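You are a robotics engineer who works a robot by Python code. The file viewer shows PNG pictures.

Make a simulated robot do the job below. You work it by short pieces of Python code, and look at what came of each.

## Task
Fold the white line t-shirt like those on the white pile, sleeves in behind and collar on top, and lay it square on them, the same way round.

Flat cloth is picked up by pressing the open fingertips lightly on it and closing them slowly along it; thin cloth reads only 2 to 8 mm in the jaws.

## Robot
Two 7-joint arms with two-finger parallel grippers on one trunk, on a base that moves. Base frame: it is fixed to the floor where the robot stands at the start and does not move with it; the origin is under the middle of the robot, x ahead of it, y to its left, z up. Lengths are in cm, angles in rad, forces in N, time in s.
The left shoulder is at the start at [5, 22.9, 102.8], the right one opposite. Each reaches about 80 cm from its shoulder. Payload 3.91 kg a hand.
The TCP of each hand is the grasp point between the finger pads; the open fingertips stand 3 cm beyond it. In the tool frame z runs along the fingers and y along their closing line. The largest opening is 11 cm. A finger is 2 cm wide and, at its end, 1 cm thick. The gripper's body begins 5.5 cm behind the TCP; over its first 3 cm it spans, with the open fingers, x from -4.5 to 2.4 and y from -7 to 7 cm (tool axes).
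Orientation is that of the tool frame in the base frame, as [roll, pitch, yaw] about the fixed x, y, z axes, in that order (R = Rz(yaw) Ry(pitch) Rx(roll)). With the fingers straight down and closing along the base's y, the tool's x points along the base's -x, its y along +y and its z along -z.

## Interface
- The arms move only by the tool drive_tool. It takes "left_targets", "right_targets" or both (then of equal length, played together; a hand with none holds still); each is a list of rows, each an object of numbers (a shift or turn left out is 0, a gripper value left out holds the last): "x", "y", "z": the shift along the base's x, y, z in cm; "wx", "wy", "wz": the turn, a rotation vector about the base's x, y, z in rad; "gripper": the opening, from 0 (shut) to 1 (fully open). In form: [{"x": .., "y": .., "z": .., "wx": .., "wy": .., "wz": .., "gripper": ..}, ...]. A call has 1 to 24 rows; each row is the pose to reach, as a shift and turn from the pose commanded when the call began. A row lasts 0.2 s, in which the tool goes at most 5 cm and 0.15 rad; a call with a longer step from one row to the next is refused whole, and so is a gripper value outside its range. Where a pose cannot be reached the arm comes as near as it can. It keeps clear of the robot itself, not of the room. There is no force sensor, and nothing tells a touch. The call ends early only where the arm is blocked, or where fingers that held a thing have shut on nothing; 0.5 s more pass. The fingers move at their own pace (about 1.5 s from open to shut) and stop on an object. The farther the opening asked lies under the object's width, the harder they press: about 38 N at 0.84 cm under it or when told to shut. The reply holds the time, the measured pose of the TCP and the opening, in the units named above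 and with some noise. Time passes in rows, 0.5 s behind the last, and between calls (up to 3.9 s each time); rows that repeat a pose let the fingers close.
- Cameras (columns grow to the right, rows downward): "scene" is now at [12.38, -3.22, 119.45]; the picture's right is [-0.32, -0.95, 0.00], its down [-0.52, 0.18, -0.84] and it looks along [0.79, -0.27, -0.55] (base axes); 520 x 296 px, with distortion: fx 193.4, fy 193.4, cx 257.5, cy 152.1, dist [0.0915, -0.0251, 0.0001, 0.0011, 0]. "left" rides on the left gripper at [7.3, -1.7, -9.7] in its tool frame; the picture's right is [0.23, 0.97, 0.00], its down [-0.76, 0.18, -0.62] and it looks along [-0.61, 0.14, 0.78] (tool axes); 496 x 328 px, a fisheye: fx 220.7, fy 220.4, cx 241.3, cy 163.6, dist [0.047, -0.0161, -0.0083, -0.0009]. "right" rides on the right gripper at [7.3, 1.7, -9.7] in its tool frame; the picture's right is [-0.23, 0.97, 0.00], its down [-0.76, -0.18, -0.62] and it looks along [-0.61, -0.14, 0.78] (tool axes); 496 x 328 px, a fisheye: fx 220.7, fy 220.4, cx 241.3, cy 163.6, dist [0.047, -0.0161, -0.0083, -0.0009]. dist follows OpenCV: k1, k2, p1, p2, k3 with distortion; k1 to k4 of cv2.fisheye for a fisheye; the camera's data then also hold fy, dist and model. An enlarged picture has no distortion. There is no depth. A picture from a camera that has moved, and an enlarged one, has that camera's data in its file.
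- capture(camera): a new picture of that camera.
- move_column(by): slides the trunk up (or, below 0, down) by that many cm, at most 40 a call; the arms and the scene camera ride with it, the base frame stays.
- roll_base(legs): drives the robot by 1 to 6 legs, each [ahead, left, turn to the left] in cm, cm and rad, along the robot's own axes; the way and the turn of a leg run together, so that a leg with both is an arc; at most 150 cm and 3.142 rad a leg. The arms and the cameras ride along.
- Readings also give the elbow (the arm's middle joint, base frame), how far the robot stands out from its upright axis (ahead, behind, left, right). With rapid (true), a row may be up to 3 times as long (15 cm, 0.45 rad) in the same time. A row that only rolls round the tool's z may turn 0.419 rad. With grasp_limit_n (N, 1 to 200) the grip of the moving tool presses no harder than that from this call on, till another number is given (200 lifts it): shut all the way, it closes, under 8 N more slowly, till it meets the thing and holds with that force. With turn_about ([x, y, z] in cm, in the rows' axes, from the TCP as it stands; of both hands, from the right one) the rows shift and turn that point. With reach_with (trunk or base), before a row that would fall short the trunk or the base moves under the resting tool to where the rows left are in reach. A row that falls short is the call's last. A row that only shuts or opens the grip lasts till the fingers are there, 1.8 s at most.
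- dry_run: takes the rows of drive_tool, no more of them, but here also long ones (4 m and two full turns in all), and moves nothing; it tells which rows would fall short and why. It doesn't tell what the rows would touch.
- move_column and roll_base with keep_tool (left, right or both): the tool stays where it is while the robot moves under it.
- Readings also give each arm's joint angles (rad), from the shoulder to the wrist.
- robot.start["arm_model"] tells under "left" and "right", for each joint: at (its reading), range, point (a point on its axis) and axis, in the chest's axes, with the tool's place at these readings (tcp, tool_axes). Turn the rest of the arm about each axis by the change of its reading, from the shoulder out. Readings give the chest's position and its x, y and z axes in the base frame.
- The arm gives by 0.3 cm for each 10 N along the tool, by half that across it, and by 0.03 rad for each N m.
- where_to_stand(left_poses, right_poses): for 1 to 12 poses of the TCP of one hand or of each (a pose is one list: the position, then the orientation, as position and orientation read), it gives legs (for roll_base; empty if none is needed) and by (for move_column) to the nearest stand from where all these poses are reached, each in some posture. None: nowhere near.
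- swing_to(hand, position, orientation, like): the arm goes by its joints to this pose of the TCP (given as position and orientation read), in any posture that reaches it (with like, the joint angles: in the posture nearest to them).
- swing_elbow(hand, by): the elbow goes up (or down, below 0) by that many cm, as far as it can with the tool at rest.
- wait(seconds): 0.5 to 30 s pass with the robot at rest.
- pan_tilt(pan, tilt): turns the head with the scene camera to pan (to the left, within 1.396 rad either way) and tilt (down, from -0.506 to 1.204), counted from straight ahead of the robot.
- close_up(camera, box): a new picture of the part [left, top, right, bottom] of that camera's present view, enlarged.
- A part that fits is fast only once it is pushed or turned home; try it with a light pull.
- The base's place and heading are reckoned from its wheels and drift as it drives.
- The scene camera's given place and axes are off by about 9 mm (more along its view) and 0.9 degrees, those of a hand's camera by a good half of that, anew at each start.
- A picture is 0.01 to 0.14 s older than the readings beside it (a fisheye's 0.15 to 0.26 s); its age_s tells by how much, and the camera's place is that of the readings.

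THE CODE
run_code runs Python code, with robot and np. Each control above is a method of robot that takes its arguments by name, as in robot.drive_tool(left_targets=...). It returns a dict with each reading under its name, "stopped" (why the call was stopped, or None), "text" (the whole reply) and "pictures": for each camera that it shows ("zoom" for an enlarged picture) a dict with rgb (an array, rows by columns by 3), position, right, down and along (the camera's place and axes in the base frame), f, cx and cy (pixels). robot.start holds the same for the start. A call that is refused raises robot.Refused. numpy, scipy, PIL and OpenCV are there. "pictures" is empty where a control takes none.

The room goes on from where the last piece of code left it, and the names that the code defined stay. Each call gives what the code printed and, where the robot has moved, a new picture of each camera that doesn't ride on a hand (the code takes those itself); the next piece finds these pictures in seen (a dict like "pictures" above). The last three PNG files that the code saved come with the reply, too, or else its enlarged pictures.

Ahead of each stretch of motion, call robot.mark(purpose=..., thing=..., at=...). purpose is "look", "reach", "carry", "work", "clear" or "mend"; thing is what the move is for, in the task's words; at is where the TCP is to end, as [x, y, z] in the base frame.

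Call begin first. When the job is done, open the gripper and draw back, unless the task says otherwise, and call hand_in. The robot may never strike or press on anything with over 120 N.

Request:
begin()

```text
The code runs in /workdir/runs/start0.
t: 0.0
left_position: [40.11, 11.39, 110.91]
left_orientation: [-3.137, 0.005, -3.136]
left_width: 11.01
left_joint angles: [2.049, 0.504, -1.319, 1.585, -1.105, 2.009, -1.895]
left_elbow: [29.69, 36.21, 116.19]
right_position: [35.87, -20.94, 107.08]
right_orientation: [3.14, 0.0, -3.134]
right_width: 11.01
right_joint angles: [2.016, 0.862, -1.321, 1.901, -1.063, 2.004, -1.958]
right_elbow: [24.3, -45.21, 112.6]
trunk travel left (down, up): [-24.8, 25.5]
robot x, y, heading: [0.0, 0.26, -0.001]
stands out: [45.0, 30.0, 43.0, 52.0]
chest position: [0.0, -0.0, 102.83]
chest axes: [[1.0, 0.0, 0.0], [0.0, 1.0, 0.0], [0.0, 0.0, 1.0]]
head pan, tilt: [-0.328, 0.578]
at 0 s; pictures: scene
```

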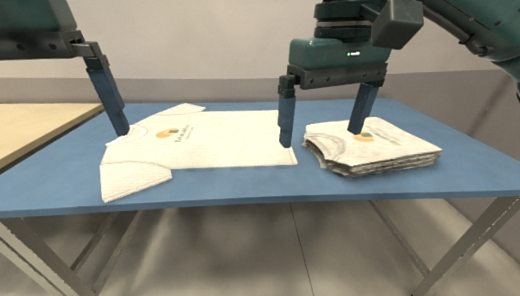

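```python
import numpy as np, cv2
from PIL import Image
print(robot.start.keys())
for k,v in robot.start.items():
    if k not in('pictures',): print(k, v)
print({k:{a:(b if a!='rgb' else b.shape) for a,b in v.items()} for k,v in robot.start['pictures'].items()})
for c in ['left','right']:
    r=robot.capture(camera=c)
    p=r['pictures'][c]
    print({a:(b if a!='rgb' else b.shape) for a,b in p.items()})
    Image.fromarray(p['rgb']).resize((992,656),Image.LANCZOS).save(c+'.png')
r=robot.close_up(camera='scene',box=[80,70,470,230])
print(r['text'])
Image.fromarray(r['pictures']['zoom']['rgb']).save('z.png')
```

```text
dict_keys(['stopped', 'text', 't', 'left_position', 'left_orientation', 'left_width', 'left_joint angles', 'left_elbow', 'right_position', 'right_orientation', 'right_width', 'right_joint angles', 'right_elbow', 'trunk travel left (down, up)', 'robot x, y, heading', 'stands out', 'chest position', 'chest axes', 'head pan, tilt', 'pictures', 'arm_model'])
stopped None
text t: 0.0
left_position: [40.11, 11.39, 110.91]
left_orientation: [-3.137, 0.005, -3.136]
left_width: 11.01
left_joint angles: [2.049, 0.504, -1.319, 1.585, -1.105, 2.009, -1.895]
left_elbow: [29.69, 36.21, 116.19]
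right_position: [35.87, -20.94, 107.08]
right_orientation: [3.14, 0.0, -3.134]
right_width: 11.01
right_joint angles: [2.016, 0.862, -1.321, 1.901, -1.063, 2.004, -1.958]
right_elbow: [24.3, -45.21, 112.6]
trunk travel left (down, up): [-24.8, 25.5]
robot x, y, heading: [0.0, 0.26, -0.001]
stands out: [45.0, 30.0, 43.0, 52.0]
chest position: [0.0, -0.0, 102.83]
chest axes: [[1.0, 0.0, 0.0], [0.0, 1.0, 0.0], [0.0, 0.0, 1.0]]
head pan, tilt: [-0.328, 0.578]
t 0.0
left_position [40.11, 11.39, 110.91]
left_orientation [-3.137, 0.005, -3.136]
left_width 11.01
left_joint angles [2.049, 0.504, -1.319, 1.585, -1.105, 2.009, -1.895]
left_elbow [29.69, 36.21, 116.19]
right_position [35.87, -20.94, 107.08]
right_orientation [3.14, 0.0, -3.134]
right_width 11.01
right_joint angles [2.016, 0.862, -1.321, 1.901, -1.063, 2.004, -1.958]
right_elbow [24.3, -45.21, 112.6]
trunk travel left (down, up) [-24.8, 25.5]
robot x, y, heading [0.0, 0.26, -0.001]
stands out [45.0, 30.0, 43.0, 52.0]
chest position [0.0, -0.0, 102.83]
chest axes [[1.0, 0.0, 0.0], [0.0, 1.0, 0.0], [0.0, 0.0, 1.0]]
head pan, tilt [-0.328, 0.578]
arm_model {'left': {'at': [2.04902, 0.5044, -1.31999, 1.58406, -1.10444, 2.00887, -1.8956], 'range': [[-1.15192, 2.96706], [-0.40143, 2.56563], [-2.56563, 2.56563], [0.03491, 2.51327], [-2.86234, 2.86234], [-2.00713, 2.00713], [-3.00197, 3.00197]], 'point': [[5.0, 16.46, 0.0], [5.0, 22.9, 0.0], [12.23, 27.4, 3.75], [29.7, 36.19, 13.36], [34.06, 28.93, 18.31], [39.99, 11.5, 27.09], [40.02, 11.47, 21.59]], 'axis': [[0.0, -1.0, 0.0], [-0.4602, 0.0, 0.8878], [-0.7772, -0.4833, -0.4028], [0.5522, -0.2172, -0.8049], [-0.2912, 0.8544, -0.4304], [0.9461, 0.324, 0.0031], [-0.0051, 0.0055, 1.0]], 'slides': [False, False, False, False, False, False, False], 'tcp': [40.09, 11.4, 8.09], 'tool_axes':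 [[-1.0, -0.0051, -0.0051], [-0.005, 1.0, -0.0055], [0.0051, -0.0055, -1.0]]}, 'right': {'at': [2.01603, 0.86272, -1.32052, 1.90101, -1.06308, 2.00416, -1.95843], 'range': [[-1.15192, 2.96706], [-0.40143, 2.56563], [-2.56563, 2.56563], [0.03491, 2.51327], [-2.86234, 2.86234], [-2.00713, 2.00713], [-3.00197, 3.00197]], 'point': [[5.0, -16.46, 0.0], [5.0, -22.9, 0.0], [10.46, -29.96, 2.61], [24.31, -45.19, 9.76], [29.02, -38.13, 14.68], [35.9, -20.94, 23.26], [35.89, -20.94, 17.76]], 'axis': [[0.0, -1.0, 0.0], [0.4307, 0.0, -0.9025], [0.587, -0.7596, 0.2801], [-0.5871, -0.1611, 0.7933], [0.337, 0.8424, 0.4205], [-0.9286, 0.371, 0.0011], [-0.0008, 0.001, -1.0]], 'slides': [False, False, False, False, False, False, False], 'tcp': [35.88, -20.93, 4.26], 'tool_axes': [[-1.0, -0.0075, 0.0007], [-0.0075, 1.0, 0.001], [-0.0008, 0.001, -1.0]]}}
{'scene': {'position': array([ 12.38,  -3.22, 119.45]), 'right': array([-0.3224, -0.9466,  0.    ]), 'down': array([-0.5164,  0.1759, -0.8381]), 'along': array([ 0.7933, -0.2702, -0.5456]), 'f': 193.4, 'cx': 257.5, 'cy': 152.1, 'fy': 193.4, 'dist': array([ 0.0915, -0.0251,  0.0001,  0.0011,  0.    ]), 'model': 'radial', 'age_s': 0.107, 'rgb': (296, 520, 3)}, 'right': {'position': array([ 28.66, -19.3 , 116.84]), 'right': array([0.2201, 0.9755, 0.002 ]), 'down': array([ 0.7631, -0.1733,  0.6227]), 'along': array([ 0.6078, -0.1356, -0.7825]), 'f': 220.7, 'cx': 241.3, 'cy': 163.6, 'fy': 220.4, 'dist': array([ 0.047 , -0.0161, -0.0083, -0.0009]), 'model': 'fisheye', 'age_s': 0.251, 'rgb': (328, 496, 3)}, 'left': {'position': array([ 32.77,   9.74, 120.59]), 'right': array([-0.232 ,  0.9727, -0.0055]), 'down': array([0.7573, 0.1842, 0.6266]), 'along': array([ 0.6105,  0.1412, -0.7793]), 'f': 220.7, 'cx': 241.3, 'cy': 163.6, 'fy': 220.4, 'dist':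 array([ 0.047 , -0.0161, -0.0083, -0.0009]), 'model': 'fisheye', 'age_s': 0.216, 'rgb': (328, 496, 3)}}
{'position': array([ 32.77,   9.74, 120.59]), 'right': array([-0.232 ,  0.9727, -0.0055]), 'down': array([0.7573, 0.1842, 0.6266]), 'along': array([ 0.6105,  0.1412, -0.7793]), 'f': 220.7, 'cx': 241.3, 'cy': 163.6, 'fy': 220.4, 'dist': array([ 0.047 , -0.0161, -0.0083, -0.0009]), 'model': 'fisheye', 'age_s': 0.216, 'rgb': (328, 496, 3)}
{'position': array([ 28.66, -19.3 , 116.84]), 'right': array([0.2201, 0.9755, 0.002 ]), 'down': array([ 0.7631, -0.1733,  0.6227]), 'along': array([ 0.6078, -0.1356, -0.7825]), 'f': 220.7, 'cx': 241.3, 'cy': 163.6, 'fy': 220.4, 'dist': array([ 0.047 , -0.0161, -0.0083, -0.0009]), 'model': 'fisheye', 'age_s': 0.251, 'rgb': (328, 496, 3)}
1.42 times; it has an f, cx and cy of its own
at 0 s; pictures: left.png, right.png, z.png
```

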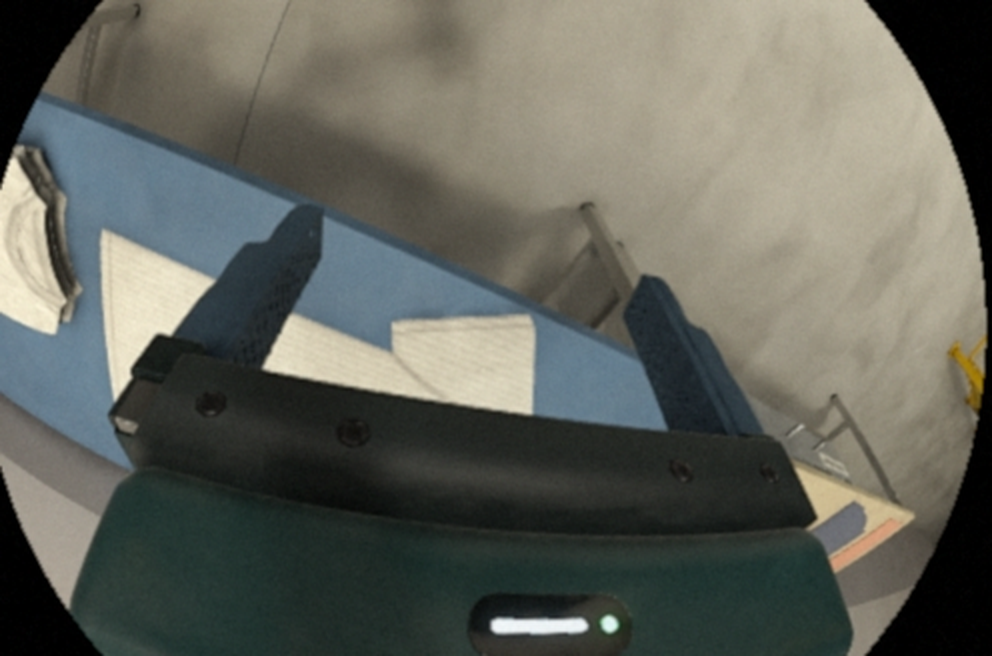

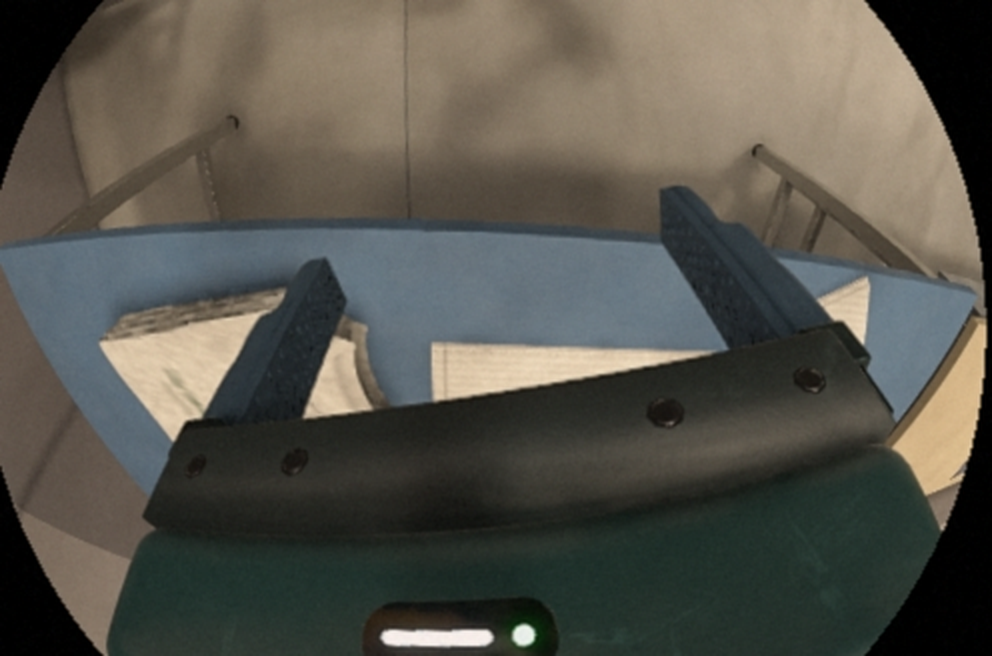

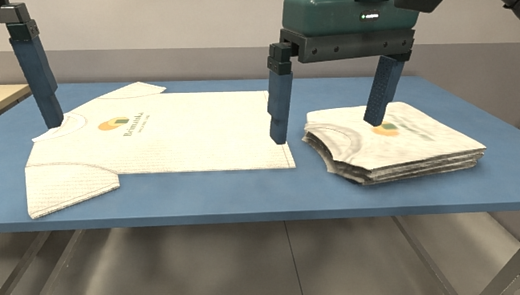

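```python
def zoom(box,name,cam='scene',scale=2):
    r=robot.close_up(camera=cam,box=box)
    p=r['pictures']['zoom']
    im=Image.fromarray(p['rgb'])
    im=im.resize((im.width*scale,im.height*scale),Image.LANCZOS); im.save(name)
    print(name,r['text'],p['rgb'].shape,p['f'],p['cx'],p['cy'])
    return p
z1=zoom([90,95,220,210],'z1.png')
z2=zoom([290,100,450,190],'z2.png')
z3=zoom([180,90,320,180],'z3.png')
```

```text
z1.png 2.59 times; it has an f, cx and cy of its own (295, 520, 3) 501.8 515.5 146.5
z2.png 3.31 times; it has an f, cx and cy of its own (295, 520, 3) 639.6 -92.4 170.7
z3.png 3.30 times; it has an f, cx and cy of its own (295, 520, 3) 638.9 284.1 203.2
at 0 s; pictures: z1.png, z2.png, z3.png
```

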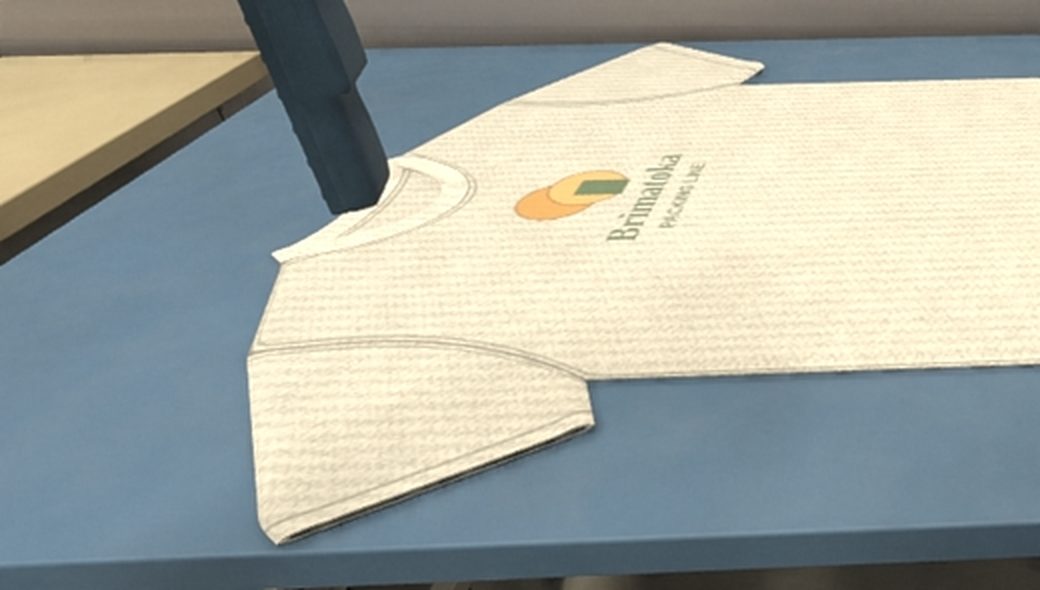

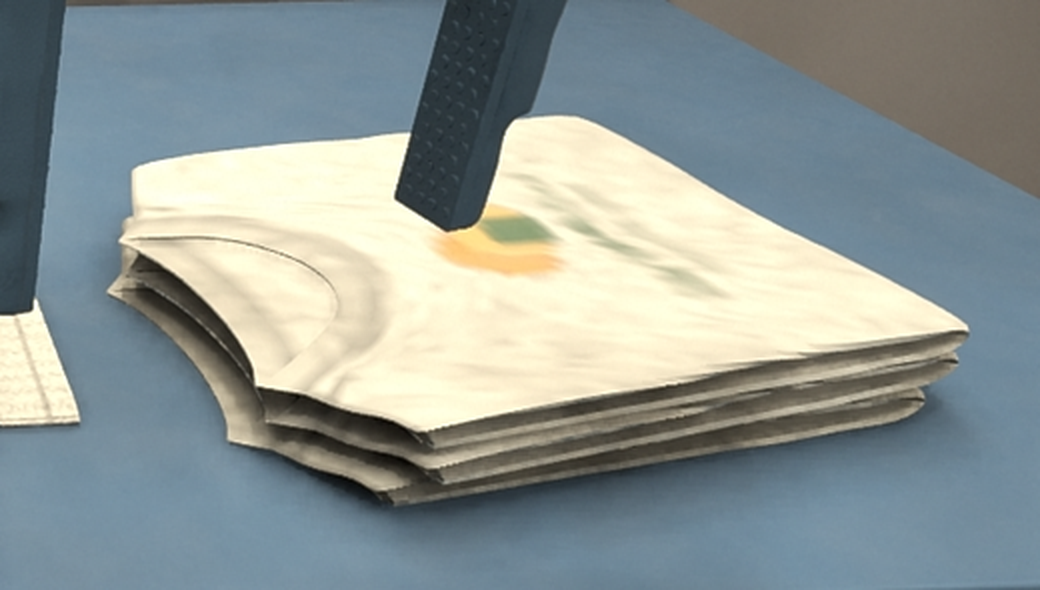

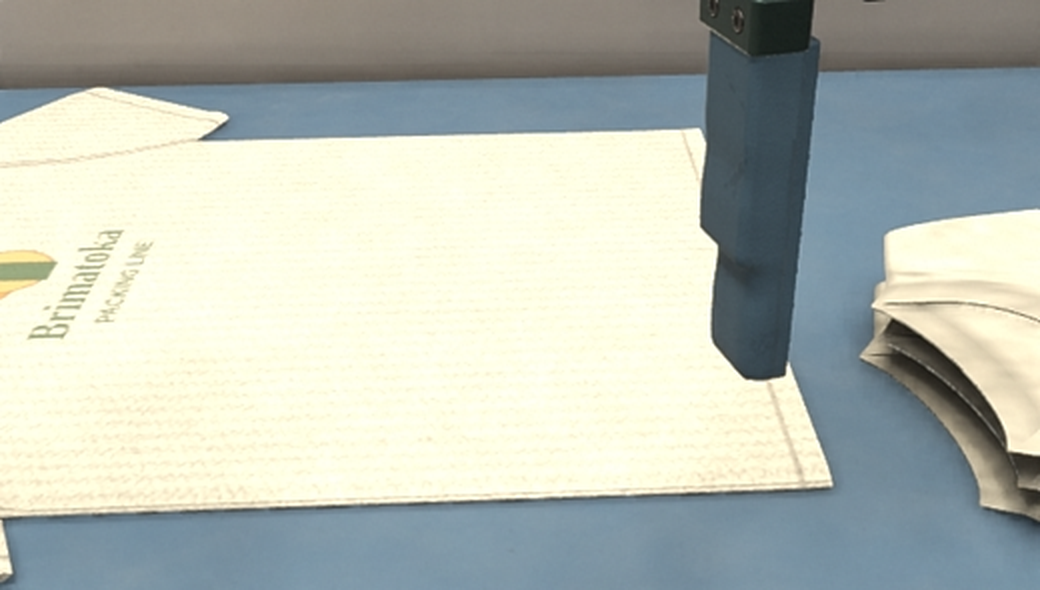

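```python
def ray(p,u,v):
    f=p['f']; fy=p.get('fy',f) or f
    K=np.array([[f,0,p['cx']],[0,fy,p['cy']],[0,0,1.]])
    pt=np.array([[[u,v]]],float)
    m=p.get('model')
    if m=='fisheye':
        x,y=cv2.fisheye.undistortPoints(pt,K,np.array(p['dist'],float).reshape(4,1))[0,0]
    elif m=='radial':
        x,y=cv2.undistortPoints(pt,K,np.array(p['dist'],float))[0,0]
    else:
        x=(u-p['cx'])/f;y=(v-p['cy'])/fy
    d=np.array(p['right'])*x+np.array(p['down'])*y+np.array(p['along'])
    return np.array(p['position'],float),d/np.linalg.norm(d)
def onz(p,u,v,z):
    o,d=ray(p,u,v); return o+d*(z-o[2])/d[2]
def tri(*rs):
    A=np.zeros((3,3));b=np.zeros(3)
    for o,d in rs:
        M=np.eye(3)-np.outer(d,d);A+=M;b+=M@o
    X=np.linalg.solve(A,b)
    return X.round(2),[round(float(np.linalg.norm(np.cross(X-o,d))),2) for o,d in rs]
def proj(p,X):
    X=np.atleast_2d(np.array(X,float))-np.array(p['position'])
    c=np.stack([X@np.array(p['right']),X@np.array(p['down']),X@np.array(p['along'])],1)
    f=p['f']; fy=p.get('fy',f) or f
    m=p.get('model')
    z=np.maximum(c[:,2],1e-6)
    if m=='fisheye':
        r=np.hypot(c[:,0],c[:,1]);th=np.arctan2(r,c[:,2]);k=p['dist']
        td=th*(1+k[0]*th**2+k[1]*th**4+k[2]*th**6+k[3]*th**8)
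        x=c[:,0]/np.maximum(r,1e-9)*td;y=c[:,1]/np.maximum(r,1e-9)*td
        bad=th>1.35
    else:
        x=c[:,0]/z;y=c[:,1]/z
        bad=c[:,2]<=0
        if m=='radial':
            k1,k2,p1,p2,k3=p['dist'];r2=x*x+y*y
            bad=bad|(r2>3.2)
            s=1+k1*r2+k2*r2**2+k3*r2**3
            x,y=x*s+2*p1*x*y+p2*(r2+2*x*x),y*s+p1*(r2+2*y*y)+2*p2*x*y
    uv=np.stack([f*x+p['cx'],fy*y+p['cy']],1); uv[bad]=-1e4
    return uv
print(z1.keys())
L0=robot.start['pictures']['left'];R0=robot.start['pictures']['right'];S0=robot.start['pictures']['scene']
h=lambda p,u,v:ray(p,(u+.5)/2-.5,(v+.5)/2-.5)
print('hem near',tri(h(z3,831,487),h(L0,104,230),h(R0,432,343)))
print('sleeve tip',tri(h(z1,278,543),h(L0,533,315),h(R0,868,277)))
print('sleeve in',tri(h(z1,594,425),h(L0,392,322)))
print('armpit',tri(h(z1,587,379),h(L0,392,352)))
print('pile near bottom corner top',tri(h(z2,968,332),h(R0,100,340)))
```

```text
dict_keys(['position', 'right', 'down', 'along', 'f', 'cx', 'cy', 'age_s', 'rgb'])
hem near (array([ 58.73, -32.46,  80.28]), [0.89, 1.24, 0.98])
sleeve tip (array([59.64, 22.  , 80.93]), [0.62, 0.89, 0.52])
sleeve in (array([66.87,  6.73, 78.69]), [0.55, 0.55])
armpit (array([71.53,  7.23, 78.98]), [0.53, 0.53])
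pile near bottom corner top (array([ 44.27, -72.22,  85.52]), [0.96, 0.96])
at 0 s; pictures: none, as the robot has not moved
```

```python
def topview(ps,z,xr,yr,s=8,name=None,grid=10,T=None):
    # picture: up = +x, left = +y (in frame T: 3x3 2D homogeneous, frame->base)
    xs=np.arange(xr[1],xr[0],-1/s);ys=np.arange(yr[1],yr[0],-1/s)
    X,Y=np.meshgrid(xs,ys,indexing='ij')
    P=np.stack([X.ravel(),Y.ravel(),np.ones(X.size)],1)
    if T is not None: P=P@T.T
    P[:,2]=z
    out=np.zeros(X.shape+(3,),np.uint8)
    for p in ps:
        uv=proj(p,P).astype(np.float32)
        mu=uv[:,0].reshape(X.shape);mv=uv[:,1].reshape(X.shape)
        im=cv2.remap(p['rgb'],mu,mv,cv2.INTER_CUBIC)
        H,W=p['rgb'].shape[:2]
        ok=(mu>=0)&(mu<=W-1)&(mv>=0)&(mv<=H-1)
        out[ok]=im[ok]
    if grid:
        ov=out.copy()
        for x in np.arange(np.ceil(xr[0]/grid)*grid,xr[1],grid):
            r=int(round((xr[1]-x)*s));cv2.line(ov,(0,r),(out.shape[1],r),(255,0,0),1)
        for y in np.arange(np.ceil(yr[0]/grid)*grid,yr[1],grid):
            c=int(round((yr[1]-y)*s));cv2.line(ov,(c,0),(c,out.shape[0]),(255,0,0),1)
        out=cv2.addWeighted(out,0.7,ov,0.3,0)
        for x in np.arange(np.ceil(xr[0]/grid)*grid,xr[1],grid):
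            r=int(round((xr[1]-x)*s));cv2.putText(out,'%g'%x,(2,r-2),0,0.45,(255,255,0),1)
        for y in np.arange(np.ceil(yr[0]/grid)*grid,yr[1],grid):
            c=int(round((yr[1]-y)*s));cv2.putText(out,'%g'%y,(c+2,12),0,0.45,(255,255,0),1)
    if name: Image.fromarray(out).save(name)
    return out
topview([S0,z1,z2,z3],80,(10,150),(-120,70),s=6,name='top.png')
def H(p,u,v,z=80): return onz(p,(u+.5)/2-.5,(v+.5)/2-.5,z).round(1)
pts={'hemN':(z3,831,487),'hemF':(z3,699,128),'slNtip':(z1,278,543),'slNin':(z1,594,425),'pitN':(z1,587,379),'shN':(z1,248,355),'colN':(z1,272,254),'colF':(z1,412,153),'shF':(z1,505,104),'slFtip':(z1,660,42),'slFin':(z1,765,67),'pitF':(z1,742,85)}
for k,v in pts.items(): print(k,H(*v))
```

```text
hemN [ 58.2 -33.1  80. ]
hemF [107.4 -47.3  80. ]
slNtip [59.8 22.1 80. ]
slNin [64.5  6.7 80. ]
pitN [69.4  7.3 80. ]
shN [79.3 28.5 80. ]
colN [93.8 30.6 80. ]
colF [110.4  23.4  80. ]
shF [120.3  16.5  80. ]
slFtip [134.9   1.   80. ]
slFin [122.6  -9.7  80. ]
pitF [117.9  -6.8  80. ]
at 0 s; pictures: top.png
```

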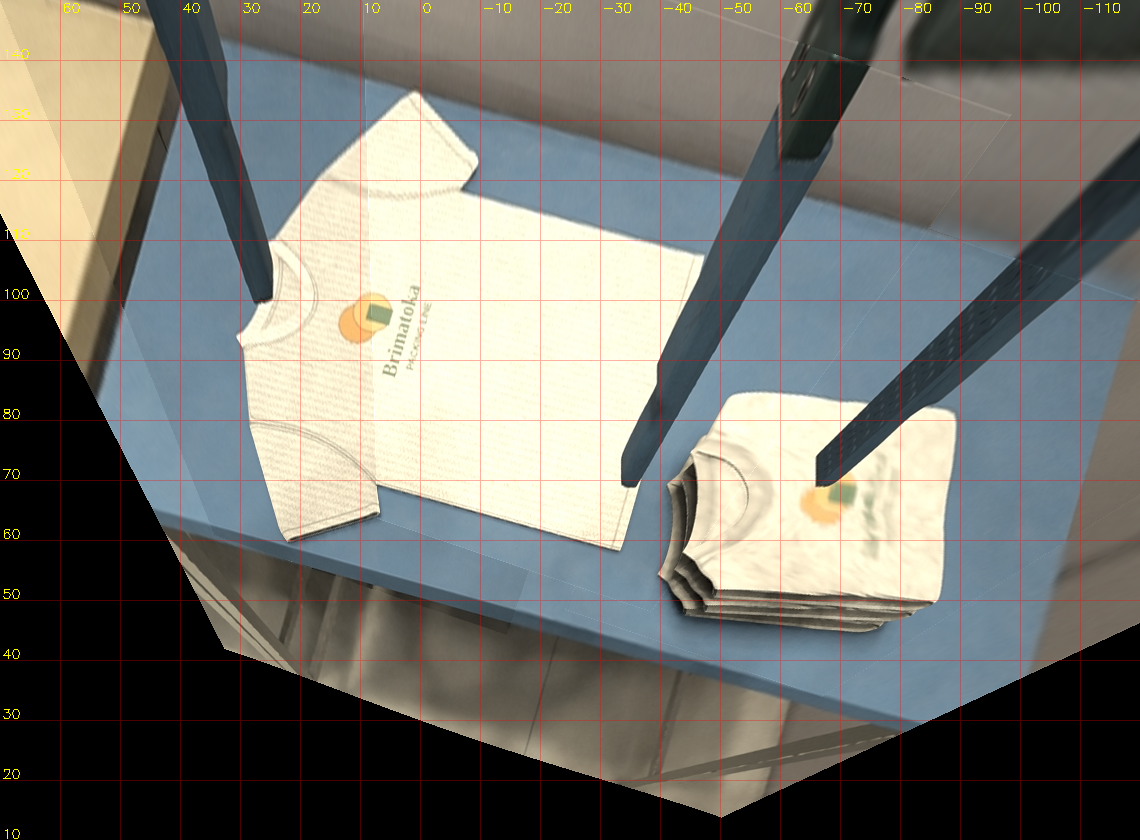

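```python
import time,os,shutil
print(os.cpu_count(), shutil.which('gcc'), shutil.which('cc'))
try:
    import numba; print('numba')
except Exception as e: print(e)
robot.mark(purpose='look',thing='floor under the table',at=[40.1,11.4,110.9])
r=robot.pan_tilt(pan=0.0,tilt=1.1)
print(r['text'])
S1=robot.capture(camera='scene')['pictures']['scene']
Image.fromarray(S1['rgb']).resize((1040,592),Image.LANCZOS).save('s.png')
```

```text
2 None None
No module named 'numba'
t: 1.4
left_position: [40.11, 11.39, 110.91]
left_orientation: [-3.137, 0.005, -3.136]
left_width: 11.01
left_joint angles: [2.049, 0.504, -1.319, 1.585, -1.105, 2.009, -1.895]
left_elbow: [29.69, 36.21, 116.19]
right_position: [35.87, -20.93, 107.08]
right_orientation: [3.14, 0.0, -3.134]
right_width: 11.01
right_joint angles: [2.016, 0.862, -1.321, 1.901, -1.063, 2.004, -1.958]
right_elbow: [24.3, -45.21, 112.6]
trunk travel left (down, up): [-24.8, 25.5]
robot x, y, heading: [0.0, 0.26, -0.001]
stands out: [45.0, 30.0, 43.0, 52.0]
chest position: [0.0, -0.0, 102.83]
chest axes: [[1.0, 0.0, 0.0], [0.0, 1.0, 0.0], [0.0, 0.0, 1.0]]
head pan, tilt: [0.002, 1.098]
at 1 s; pictures: scene, s.png
```

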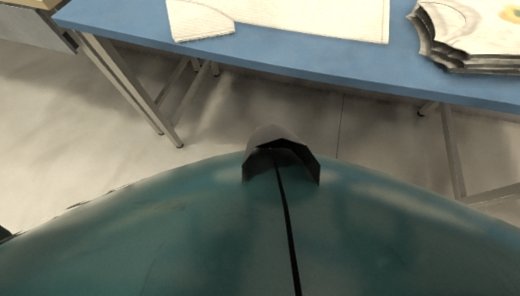

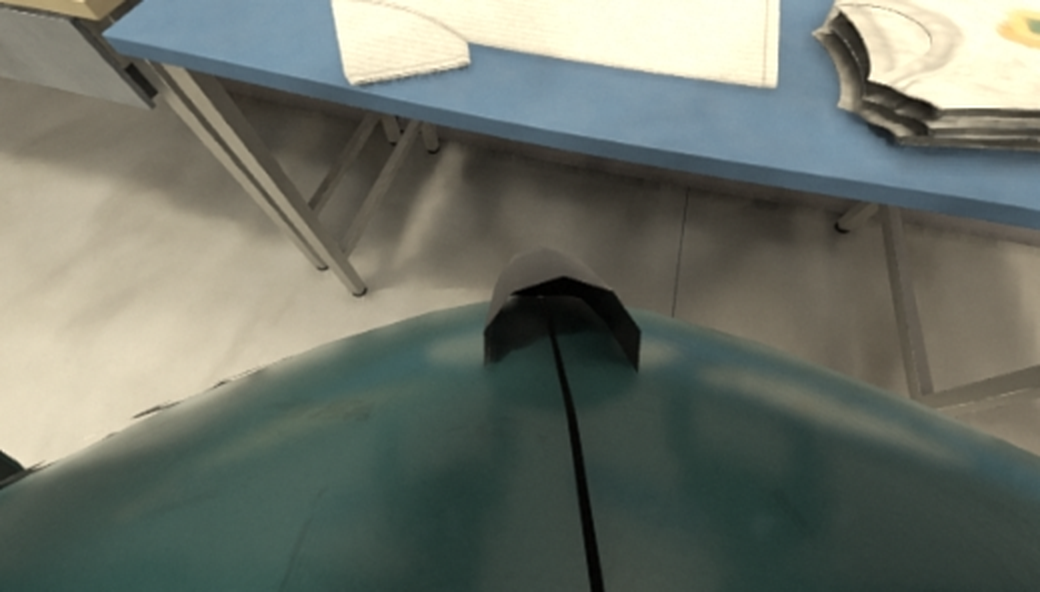

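```python
from scipy.spatial.transform import Rotation as Rot
from scipy.optimize import least_squares
AM=robot.start['arm_model']
def fk(side,q,full=False):
    m=AM[side];R=np.eye(3);t=np.zeros(3);P=[]
    for i in range(7):
        a=np.array(m['axis'][i]);a=a/np.linalg.norm(a);p=np.array(m['point'][i])
        P.append(R@p+t)
        Ri=Rot.from_rotvec(a*(q[i]-m['at'][i])).as_matrix()
        t=t+R@(p-Ri@p);R=R@Ri
    T=np.array(m['tool_axes']).T
    if full: return R@np.array(m['tcp'])+t,R@T,np.array(P)
    return R@np.array(m['tcp'])+t,R@T
print(fk('left',AM['left']['at'])[1], Rot.from_euler('xyz',robot.start['left_orientation']).as_matrix())
print(fk('left',np.zeros(7),True)); print(fk('right',np.zeros(7),True))
# table edge from S0 and S1
e1=[H(S1,109,37),H(S1,1039,207),H(S1,560,122)]
print(e1)
print('hemN',H(S1,777,87),'tip',H(S1,349,84),'slin',H(S1,470,66),'pit',H(S1,469,43))
print('legs',H(S1,360,293,0),H(S1,432,150,0),H(S1,842,230,0),H(S1,322,268,0))
print(tri(h(S1,360,293),h(L0,586,206),h(R0,757,150)))
print(tri(h(L0,135,10),h(R0,234,121)))
print(S1['position'])
```

```text
[[-1.     -0.005   0.0051]
 [-0.0051  1.     -0.0055]
 [-0.0051 -0.0055 -1.    ]] [[-0.99997186 -0.0055696   0.00502553]
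 [-0.00559255  0.99997394 -0.0045646 ]
 [-0.00499998 -0.00459258 -0.99997695]]
(array([  4.99623893,  22.91913133, -80.00422497]), array([[-1.00002598e+00,  3.22506780e-04, -7.55359167e-05],
       [ 2.50549298e-04,  1.00002755e+00,  1.62962431e-04],
       [ 4.75273729e-05,  1.88437262e-04, -1.00002811e+00]]), array([[  5.        ,  16.46      ,   0.        ],
       [  5.        ,  22.9       ,   0.        ],
       [  5.00203951,  22.90342379,  -9.30512677],
       [  7.00158082,  22.9014007 , -31.00348916],
       [  4.99966577,  22.90182459, -40.60619898],
       [  4.99689701,  22.91371701, -61.00370007],
       [  4.99608595,  22.91268758, -66.50386355]]))
(array([  5.0016788 , -22.89453866, -80.01041971]), array([[-1.00002833e+00,  2.35156872e-04,  3.22444286e-05],
       [ 2.35856154e-04,  1.00002860e+00,  8.95947946e-07],
       [-1.24745029e-04, -5.09643976e-06, -1.00000082e+00]]), array([[  5.        , -16.46      ,   0.        ],
       [  5.        , -22.9       ,   0.        ],
       [  5.00420521, -22.89464171,  -9.298777  ],
       [  6.99330961, -22.88951419, -30.99995985],
       [  4.99120109, -22.89002975, -40.6033791 ],
       [  4.99310876, -22.88788841, -61.01040955],
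       [  5.0004706 , -22.89104467, -66.51041281]]))
[array([69.9, 57.3, 80. ]), array([ 39.4, -55.5,  80. ]), array([54.5, -5.7, 80. ])]
hemN [ 60.2 -34.6  80. ] tip [61.4 22.8 80. ] slin [65.7  6.5 80. ] pit [71.   6.9 80. ]
legs [72.9 52.1  0. ] [139.9  34.5   0. ] [  98.1 -114.1    0. ] [82.7 66.6  0. ]
(array([70.95, 49.32,  5.77]), [1.12, 2.23, 1.16])
(array([ 32.84, -80.66,  17.25]), [1.43, 1.43])
[9.8400e+00 1.0000e-02 1.1495e+02]
at 1 s; pictures: none, as the robot has not moved
```

```python
def Rtool(fdir,xdir):
    z=np.array(fdir,float);z/=np.linalg.norm(z)
    x=np.array(xdir,float);x=x-z*(x@z);x/=np.linalg.norm(x)
    return np.stack([x,np.cross(z,x),z],1)
def ik(side,p,R,q0,w=0.02):
    rg=np.array(AM[side]['range'])
    q0=np.clip(q0,rg[:,0]+1e-3,rg[:,1]-1e-3)
    def f(q):
        a,b=fk(side,q)
        return np.r_[a-p,20*Rot.from_matrix(b@R.T).as_rotvec(),w*(q-q0)]
    s=least_squares(f,q0,bounds=(rg[:,0],rg[:,1]),max_nfev=60)
    e=f(s.x)
    return s.x,np.linalg.norm(e[:3]),np.linalg.norm(e[3:6])/20
np.set_printoptions(precision=2,suppress=True,linewidth=160)
qL=np.array(AM['left']['at']);qR=np.array(AM['right']['at'])
def path_ik(side,poses,q0,n=5,verbose=True):
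    q=np.array(q0);p0,R0_=fk(side,q)
    for p,R in poses:
        rv=Rot.from_matrix(R@R0_.T).as_rotvec();worst=0
        for s in np.linspace(0,1,n+1)[1:]:
            q,e1,e2=ik(side,p0+(np.array(p)-p0)*s,Rot.from_rotvec(rv*s).as_matrix()@R0_,q,0.3)
            q,e1,e2=ik(side,p0+(np.array(p)-p0)*s,Rot.from_rotvec(rv*s).as_matrix()@R0_,q,0.02)
            worst=max(worst,e1+20*e2)
        if verbose: print(side,np.array(p),'q',q,'err %.2f %.3f worst %.2f'%(e1,e2,worst),'elbow',fk(side,q,True)[2][3])
        p0,R0_=np.array(p,float),R
    return q
for xs,name in [(-1,'cam inward'),(1,'cam outward')]:
    print(name)
    for side,sg,q0 in [('left',1,qL),('right',-1,qR)]:
        xd=[0,sg*xs,0];cz=120
        t=lambda a:[np.sin(a),0,-np.cos(a)]
        poses=[([55,sg*33,95-cz],Rtool(t(0),xd)),([55,sg*33,83-cz],Rtool(t(0),xd)),([55,sg*33,138-cz],Rtool(t(0.6),xd)),([45,sg*33,138-cz],Rtool(t(0.6),xd)),([68,sg*33,108-cz],Rtool(t(0.6),xd)),([40,sg*33,83-cz],Rtool(t(0.8),xd))]
        path_ik(side,poses,q0)
```

```text
cam inward
left [ 55  33 -25] q [ 1.51  0.82 -1.67  1.28 -1.57  1.42 -1.11] err 0.00 0.000 worst 0.00 elbow [27.49 44.28 -1.52]
left [ 55  33 -37] q [ 1.3   0.72 -1.72  1.1  -1.61  1.19 -1.17] err 0.00 0.000 worst 0.00 elbow [28.57 41.96 -6.82]
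left [55 33 18] q [ 2.18  0.77 -1.4   1.19 -1.63  1.74 -1.15] err 0.00 0.000 worst 0.00 elbow [24.09 43.13 13.84]
left [45 33 18] q [ 2.26  0.99 -1.34  1.58 -1.52  1.88 -0.96] err 0.00 0.000 worst 0.00 elbow [19.16 47.69 12.25]
left [ 68  33 -12] q [ 1.64  0.76 -1.56  1.15 -1.8   1.09 -1.12] err 0.00 0.000 worst 0.00 elbow [28.89 42.7   1.61]
left [ 40  33 -37] q [-0.38  0.66 -0.02  2.11 -2.86  0.87 -1.12] err 0.00 0.000 worst 0.00 elbow [ -2.33  41.96 -23.41]
right [ 55 -33 -25] q [ 1.5   0.82 -1.66  1.28 -1.58  1.43 -1.11] err 0.00 0.000 worst 0.00 elbow [ 27.47 -44.29  -1.69]
right [ 55 -33 -37] q [ 1.29  0.72 -1.7   1.1  -1.62  1.2  -1.17] err 0.00 0.000 worst 0.00 elbow [ 28.51 -41.97  -6.96]
right [ 55 -33  18] q [ 2.18  0.77 -1.39  1.19 -1.64  1.75 -1.16] err 0.00 0.000 worst 0.00 elbow [ 24.2  -43.11  13.71]
right [ 45 -33  18] q [ 2.25  0.99 -1.32  1.58 -1.52  1.88 -0.96] err 0.00 0.000 worst 0.00 elbow [ 19.29 -47.67  12.13]
right [ 68 -33 -12] q [ 1.63  0.76 -1.55  1.15 -1.8   1.09 -1.12] err 0.00 0.000 worst 0.00 elbow [ 28.9  -42.69   1.45]
right [ 40 -33 -37] q [-0.38  0.66 -0.02  2.11 -2.86  0.87 -1.12] err 0.00 0.000 worst 0.00 elbow [ -2.33 -41.96 -23.41]
cam outward
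left [ 55  33 -25] q [ 2.01  0.72 -2.57  1.85 -2.11  0.78 -3.  ] err 5.39 0.603 worst 17.45 elbow [27.55 42.46  8.61]
left [ 55  33 -37] q [ 1.7   0.68 -2.57  1.61 -2.28  0.55 -3.  ] err 3.91 0.509 worst 16.73 elbow [29.83 41.5   1.62]
left [55 33 18] q [ 2.87  0.7  -2.57  1.93 -1.94  0.89 -3.  ] err 6.88 0.729 worst 21.45 elbow [13.13 41.99 23.12]
left [45 33 18] q [ 2.97  0.84 -2.38  2.15 -1.76  1.25 -3.  ] err 8.19 0.709 worst 22.37 elbow [10.18 45.14 21.06]
left [ 68  33 -12] q [ 2.11  0.67 -2.57  1.52 -2.37  0.45 -3.  ] err 2.85 0.396 worst 19.14 elbow [27.31 41.27 11.4 ]
left [ 40  33 -37] q [ 1.66  1.18 -2.47  2.1  -2.86  0.77 -3.  ] err 1.52 0.197 worst 7.50 elbow [18.04 51.1  -0.37]
right [ 55 -33 -25] q [ 2.01  0.72 -2.57  1.85 -2.11  0.78 -3.  ] err 5.39 0.603 worst 17.45 elbow [ 27.54 -42.46   8.62]
right [ 55 -33 -37] q [ 1.7   0.68 -2.57  1.61 -2.28  0.55 -3.  ] err 3.90 0.509 worst 16.73 elbow [ 29.83 -41.5    1.62]
right [ 55 -33  18] q [ 2.87  0.7  -2.57  1.93 -1.94  0.89 -3.  ] err 6.88 0.729 worst 21.45 elbow [ 13.12 -41.99  23.12]
right [ 45 -33  18] q [ 2.97  0.84 -2.38  2.15 -1.76  1.25 -3.  ] err 8.19 0.709 worst 22.37 elbow [ 10.17 -45.14  21.06]
right [ 68 -33 -12] q [ 2.11  0.67 -2.57  1.52 -2.37  0.45 -3.  ] err 2.85 0.396 worst 19.14 elbow [ 27.31 -41.27  11.4 ]
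right [ 40 -33 -37] q [ 1.66  1.18 -2.47  2.1  -2.86  0.77 -3.  ] err 1.52 0.198 worst 7.50 elbow [ 18.04 -51.09  -0.36]
at 1 s; pictures: none, as the robot has not moved
```

```python
def show(r,keys=('t','stopped','left_position','left_orientation','left_width','right_position','right_orientation','right_width','robot x, y, heading','chest position')):
    global ST
    ST=r
    print('; '.join('%s: %s'%(k,r.get(k)) for k in keys if r.get(k) is not None))
robot.mark(purpose='reach',thing='white line t-shirt',at=[68.7,11.7,128])
r=robot.pan_tilt(pan=0.0,tilt=0.72)
r=robot.roll_base(legs=[[27.0,11.2,-0.269]]);show(r)
r=robot.move_column(by=17);print(r['text']);show(r)
```

```text
t: 4.9; left_position: [69.81, 7.81, 110.93]; left_orientation: [-3.136, 0.006, 2.88]; left_width: 11.01; right_position: [57.23, -22.25, 107.09]; right_orientation: [3.14, -0.002, 2.882]; right_width: 11.01; robot x, y, heading: [28.25, 7.3, -0.266]; chest position: [28.14, 7.44, 102.82]
t: 7.5
left_position: [69.9, 7.84, 127.84]
left_orientation: [-3.135, 0.005, 2.88]
left_width: 11.01
left_joint angles: [2.044, 0.506, -1.316, 1.587, -1.108, 2.011, -1.894]
left_elbow: [66.48, 34.49, 133.1]
right_position: [57.27, -22.23, 124.0]
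right_orientation: [3.14, 0.0, 2.882]
right_width: 11.01
right_joint angles: [2.012, 0.864, -1.319, 1.904, -1.065, 2.004, -1.957]
right_elbow: [39.71, -42.59, 129.51]
trunk travel left (down, up): [-41.8, 8.5]
robot x, y, heading: [28.18, 7.43, -0.267]
stands out: [45.0, 30.0, 43.0, 52.0]
chest position: [28.2, 7.42, 119.84]
chest axes: [[0.9644, -0.2643, -0.0002], [0.2643, 0.9644, 0.0], [0.0002, -0.0001, 1.0]]
head pan, tilt: [0.002, 0.719]
t: 7.5; left_position: [69.9, 7.84, 127.84]; left_orientation: [-3.135, 0.005, 2.88]; left_width: 11.01; right_position: [57.27, -22.23, 124.0]; right_orientation: [3.14, 0.0, 2.882]; right_width: 11.01; robot x, y, heading: [28.18, 7.43, -0.267]; chest position: [28.2, 7.42, 119.84]
at 8 s; pictures: scene
```

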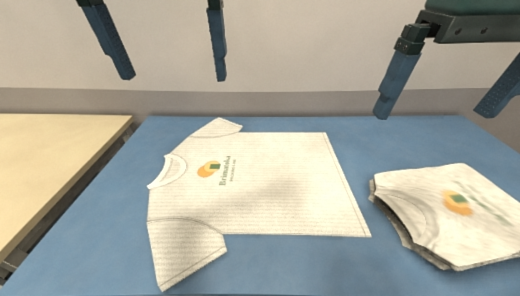

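```python
TH=-0.267
U=np.array([np.cos(TH),np.sin(TH),0]);V=np.array([-np.sin(TH),np.cos(TH),0]);Z=np.array([0,0,1.])
RT=np.stack([U,V,Z],1)   # table->base
T2=RT.copy()
def tb(p): return RT@np.array(p,float)
def bt(p): return RT.T@np.array(p,float)
S2=robot.capture(camera='scene')['pictures']['scene'];ST2=ST
print(S2['position'],S2['along'])
a1=zoom([130,190,290,296],'z1.png')
a2=zoom([130,105,290,205],'z2.png')
a3=zoom([350,150,520,280],'z3.png')
a4=zoom([270,120,400,250],'z4.png')
a5=zoom([90,20,260,100],'z5.png')
a6=zoom([350,50,520,130],'z6.png')
topview([S2,a1,a2,a3,a4],80,(40,140),(-75,80),s=7,name='top.png',T=T2);
Image.open('z1.png').save('z1.png');Image.open('z3.png').save('z3.png')
```

```text
[ 40.08   4.18 135.08] [ 0.73 -0.2  -0.66]
z1.png 2.91 times; it has an f, cx and cy of its own (295, 520, 3) 562.8 392.4 -106.7
z2.png 2.98 times; it has an f, cx and cy of its own (295, 520, 3) 576.3 395.9 139.1
z3.png 2.38 times; it has an f, cx and cy of its own (295, 520, 3) 460.0 -93.4 4.8
z4.png 2.31 times; it has an f, cx and cy of its own (295, 520, 3) 446.8 88.1 73.8
z5.png 3.21 times; it has an f, cx and cy of its own (295, 520, 3) 621.5 512.0 432.3
z6.png 3.40 times; it has an f, cx and cy of its own (295, 520, 3) 658.4 -303.0 349.7
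at 8 s; pictures: top.png, z1.png, z3.png
```

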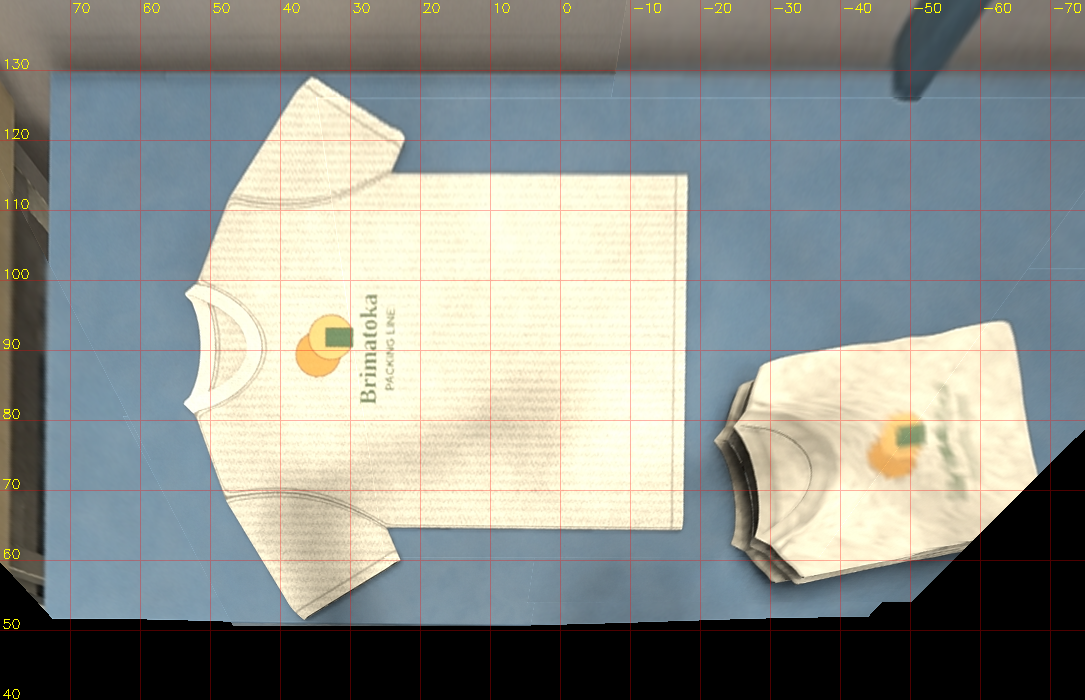

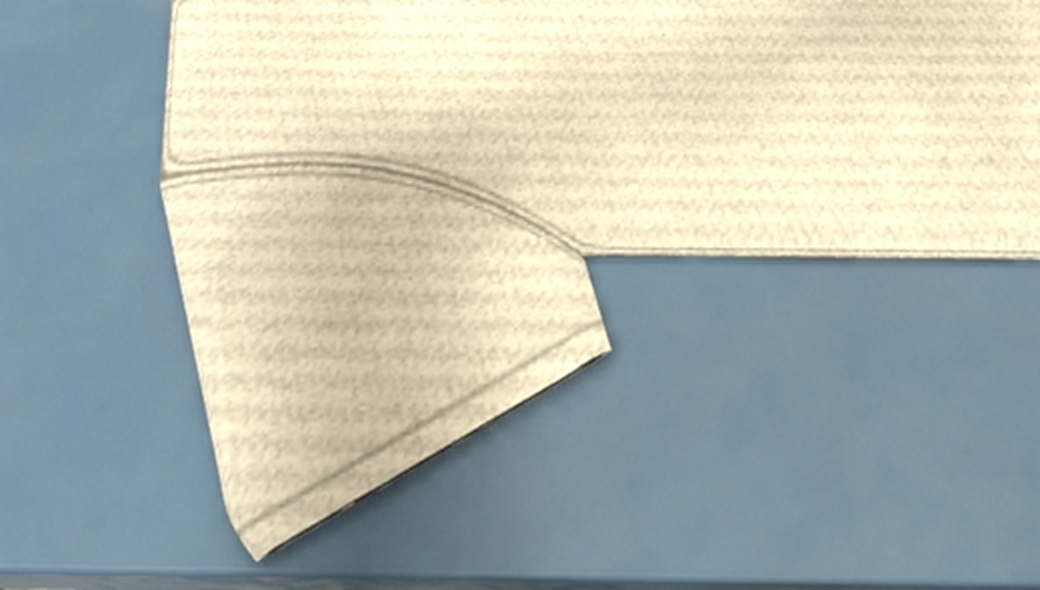

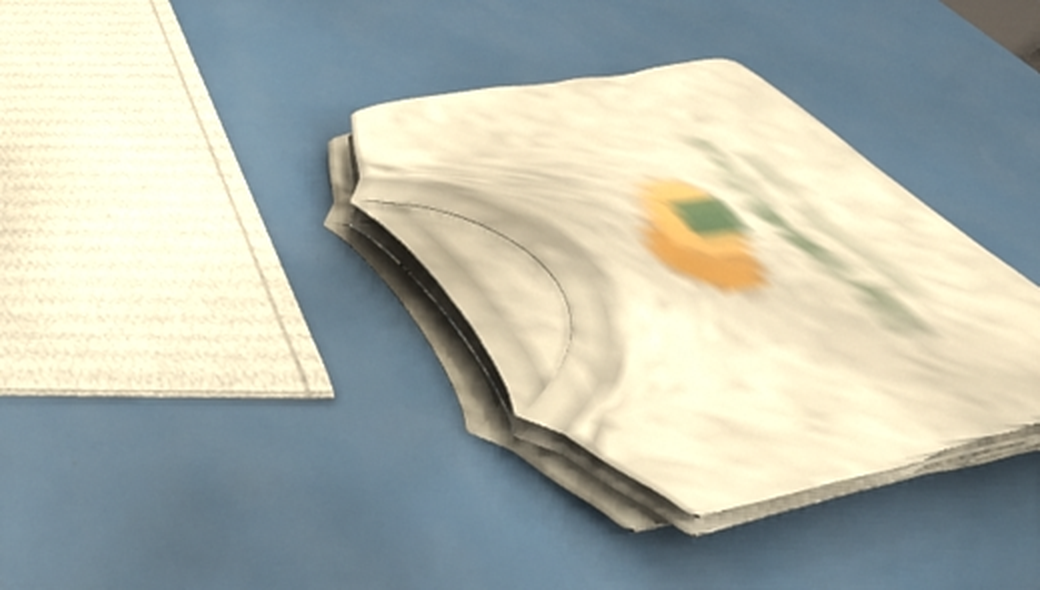

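```python
def pose(r,side):
    return np.array(r[side+'_position'],float),Rot.from_euler('xyz',r[side+'_orientation']).as_matrix()
def overlay_fingers(p,r,name,scale=2):
    im=cv2.resize(p['rgb'],None,fx=scale,fy=scale,interpolation=cv2.INTER_CUBIC)
    for side in('left','right'):
        t,R=pose(r,side);w=r[side+'_width']/2
        for s in(-1,1):
            c=[t+R@np.array([x,s*y,3]) for x,y in[(-1,w),(1,w),(1,w+1),(-1,w+1)]]
            uv=(proj(p,c)+.5)*scale-.5
            if np.abs(uv).max()<5000: cv2.polylines(im,[np.round(uv).astype(np.int32)],True,(255,0,0),1)
    Image.fromarray(im).save(name)
overlay_fingers(a5,ST2,'o5.png');overlay_fingers(a6,ST2,'o6.png')
Image.open('z2.png').save('z2.png')
```

```text
at 8 s; pictures: o5.png, o6.png, z2.png
```

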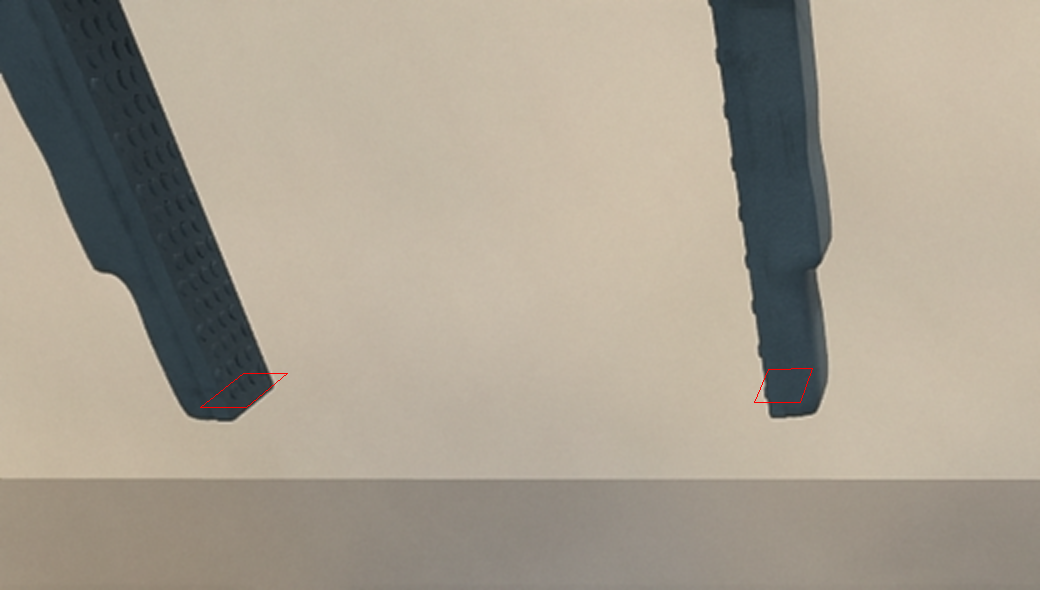

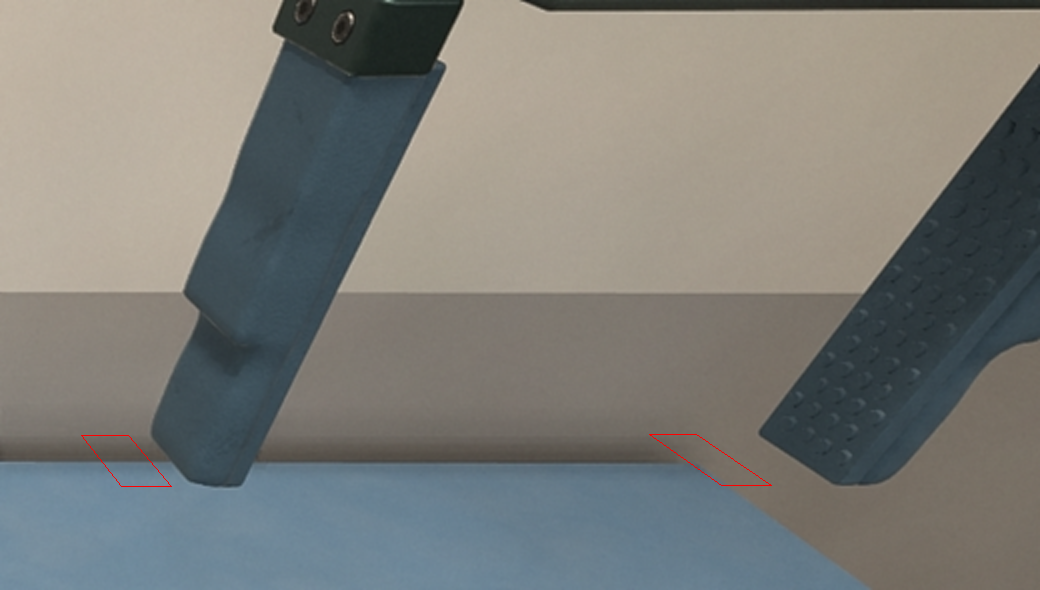

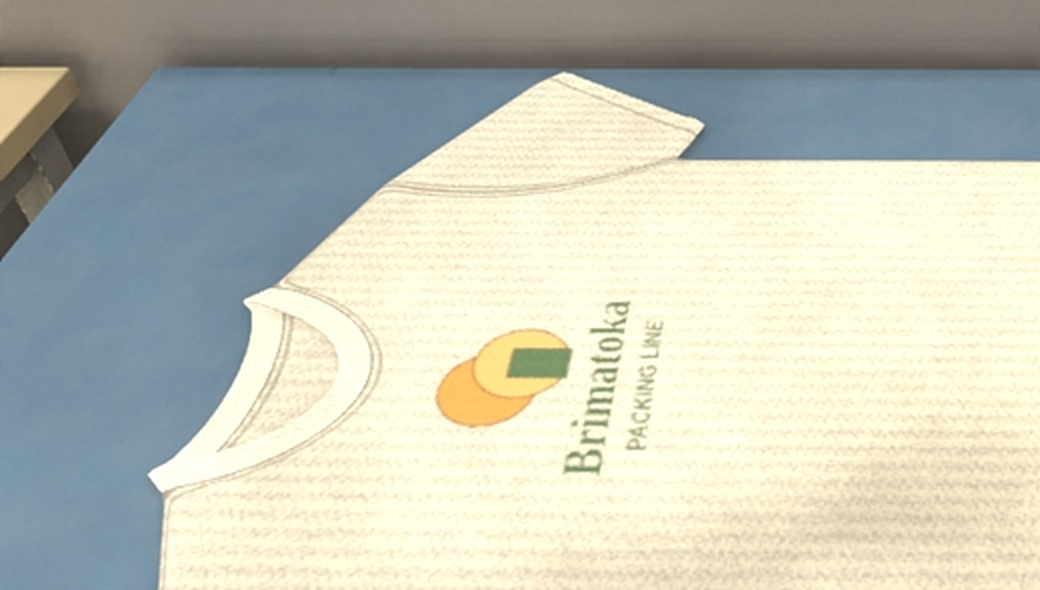

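View /workdir/runs/start0/z4.png

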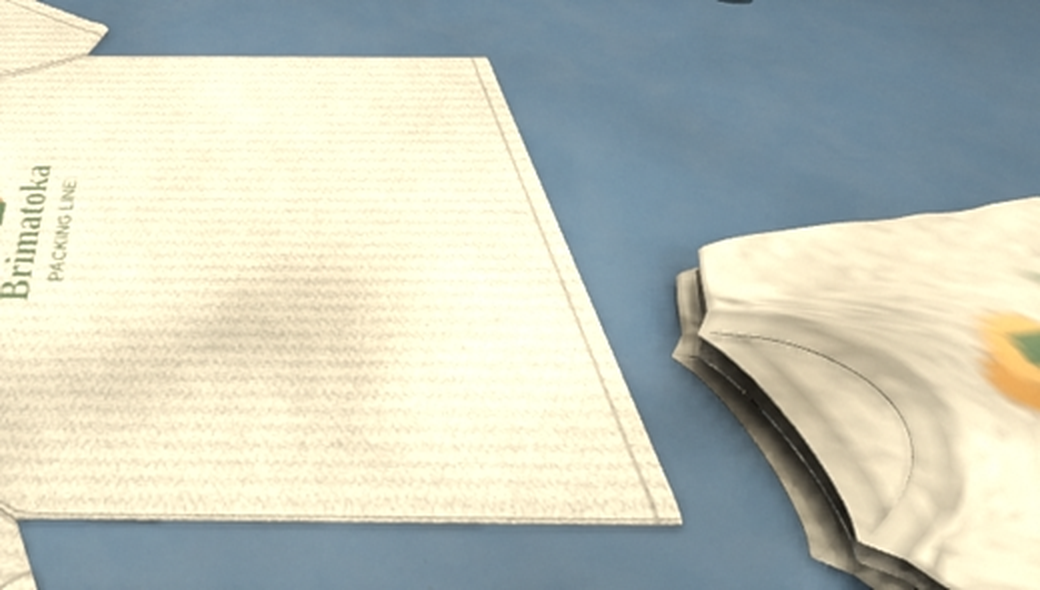

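```python
def cap(c,name=None,scale=2):
    p=robot.capture(camera=c)['pictures'][c]
    if name: 
        im=Image.fromarray(p['rgb']);im.resize((im.width*scale,im.height*scale),Image.LANCZOS).save(name)
    return p
L2=cap('left','left.png');R2=cap('right','right.png')
```

```text
at 8 s; pictures: left.png, right.png
```

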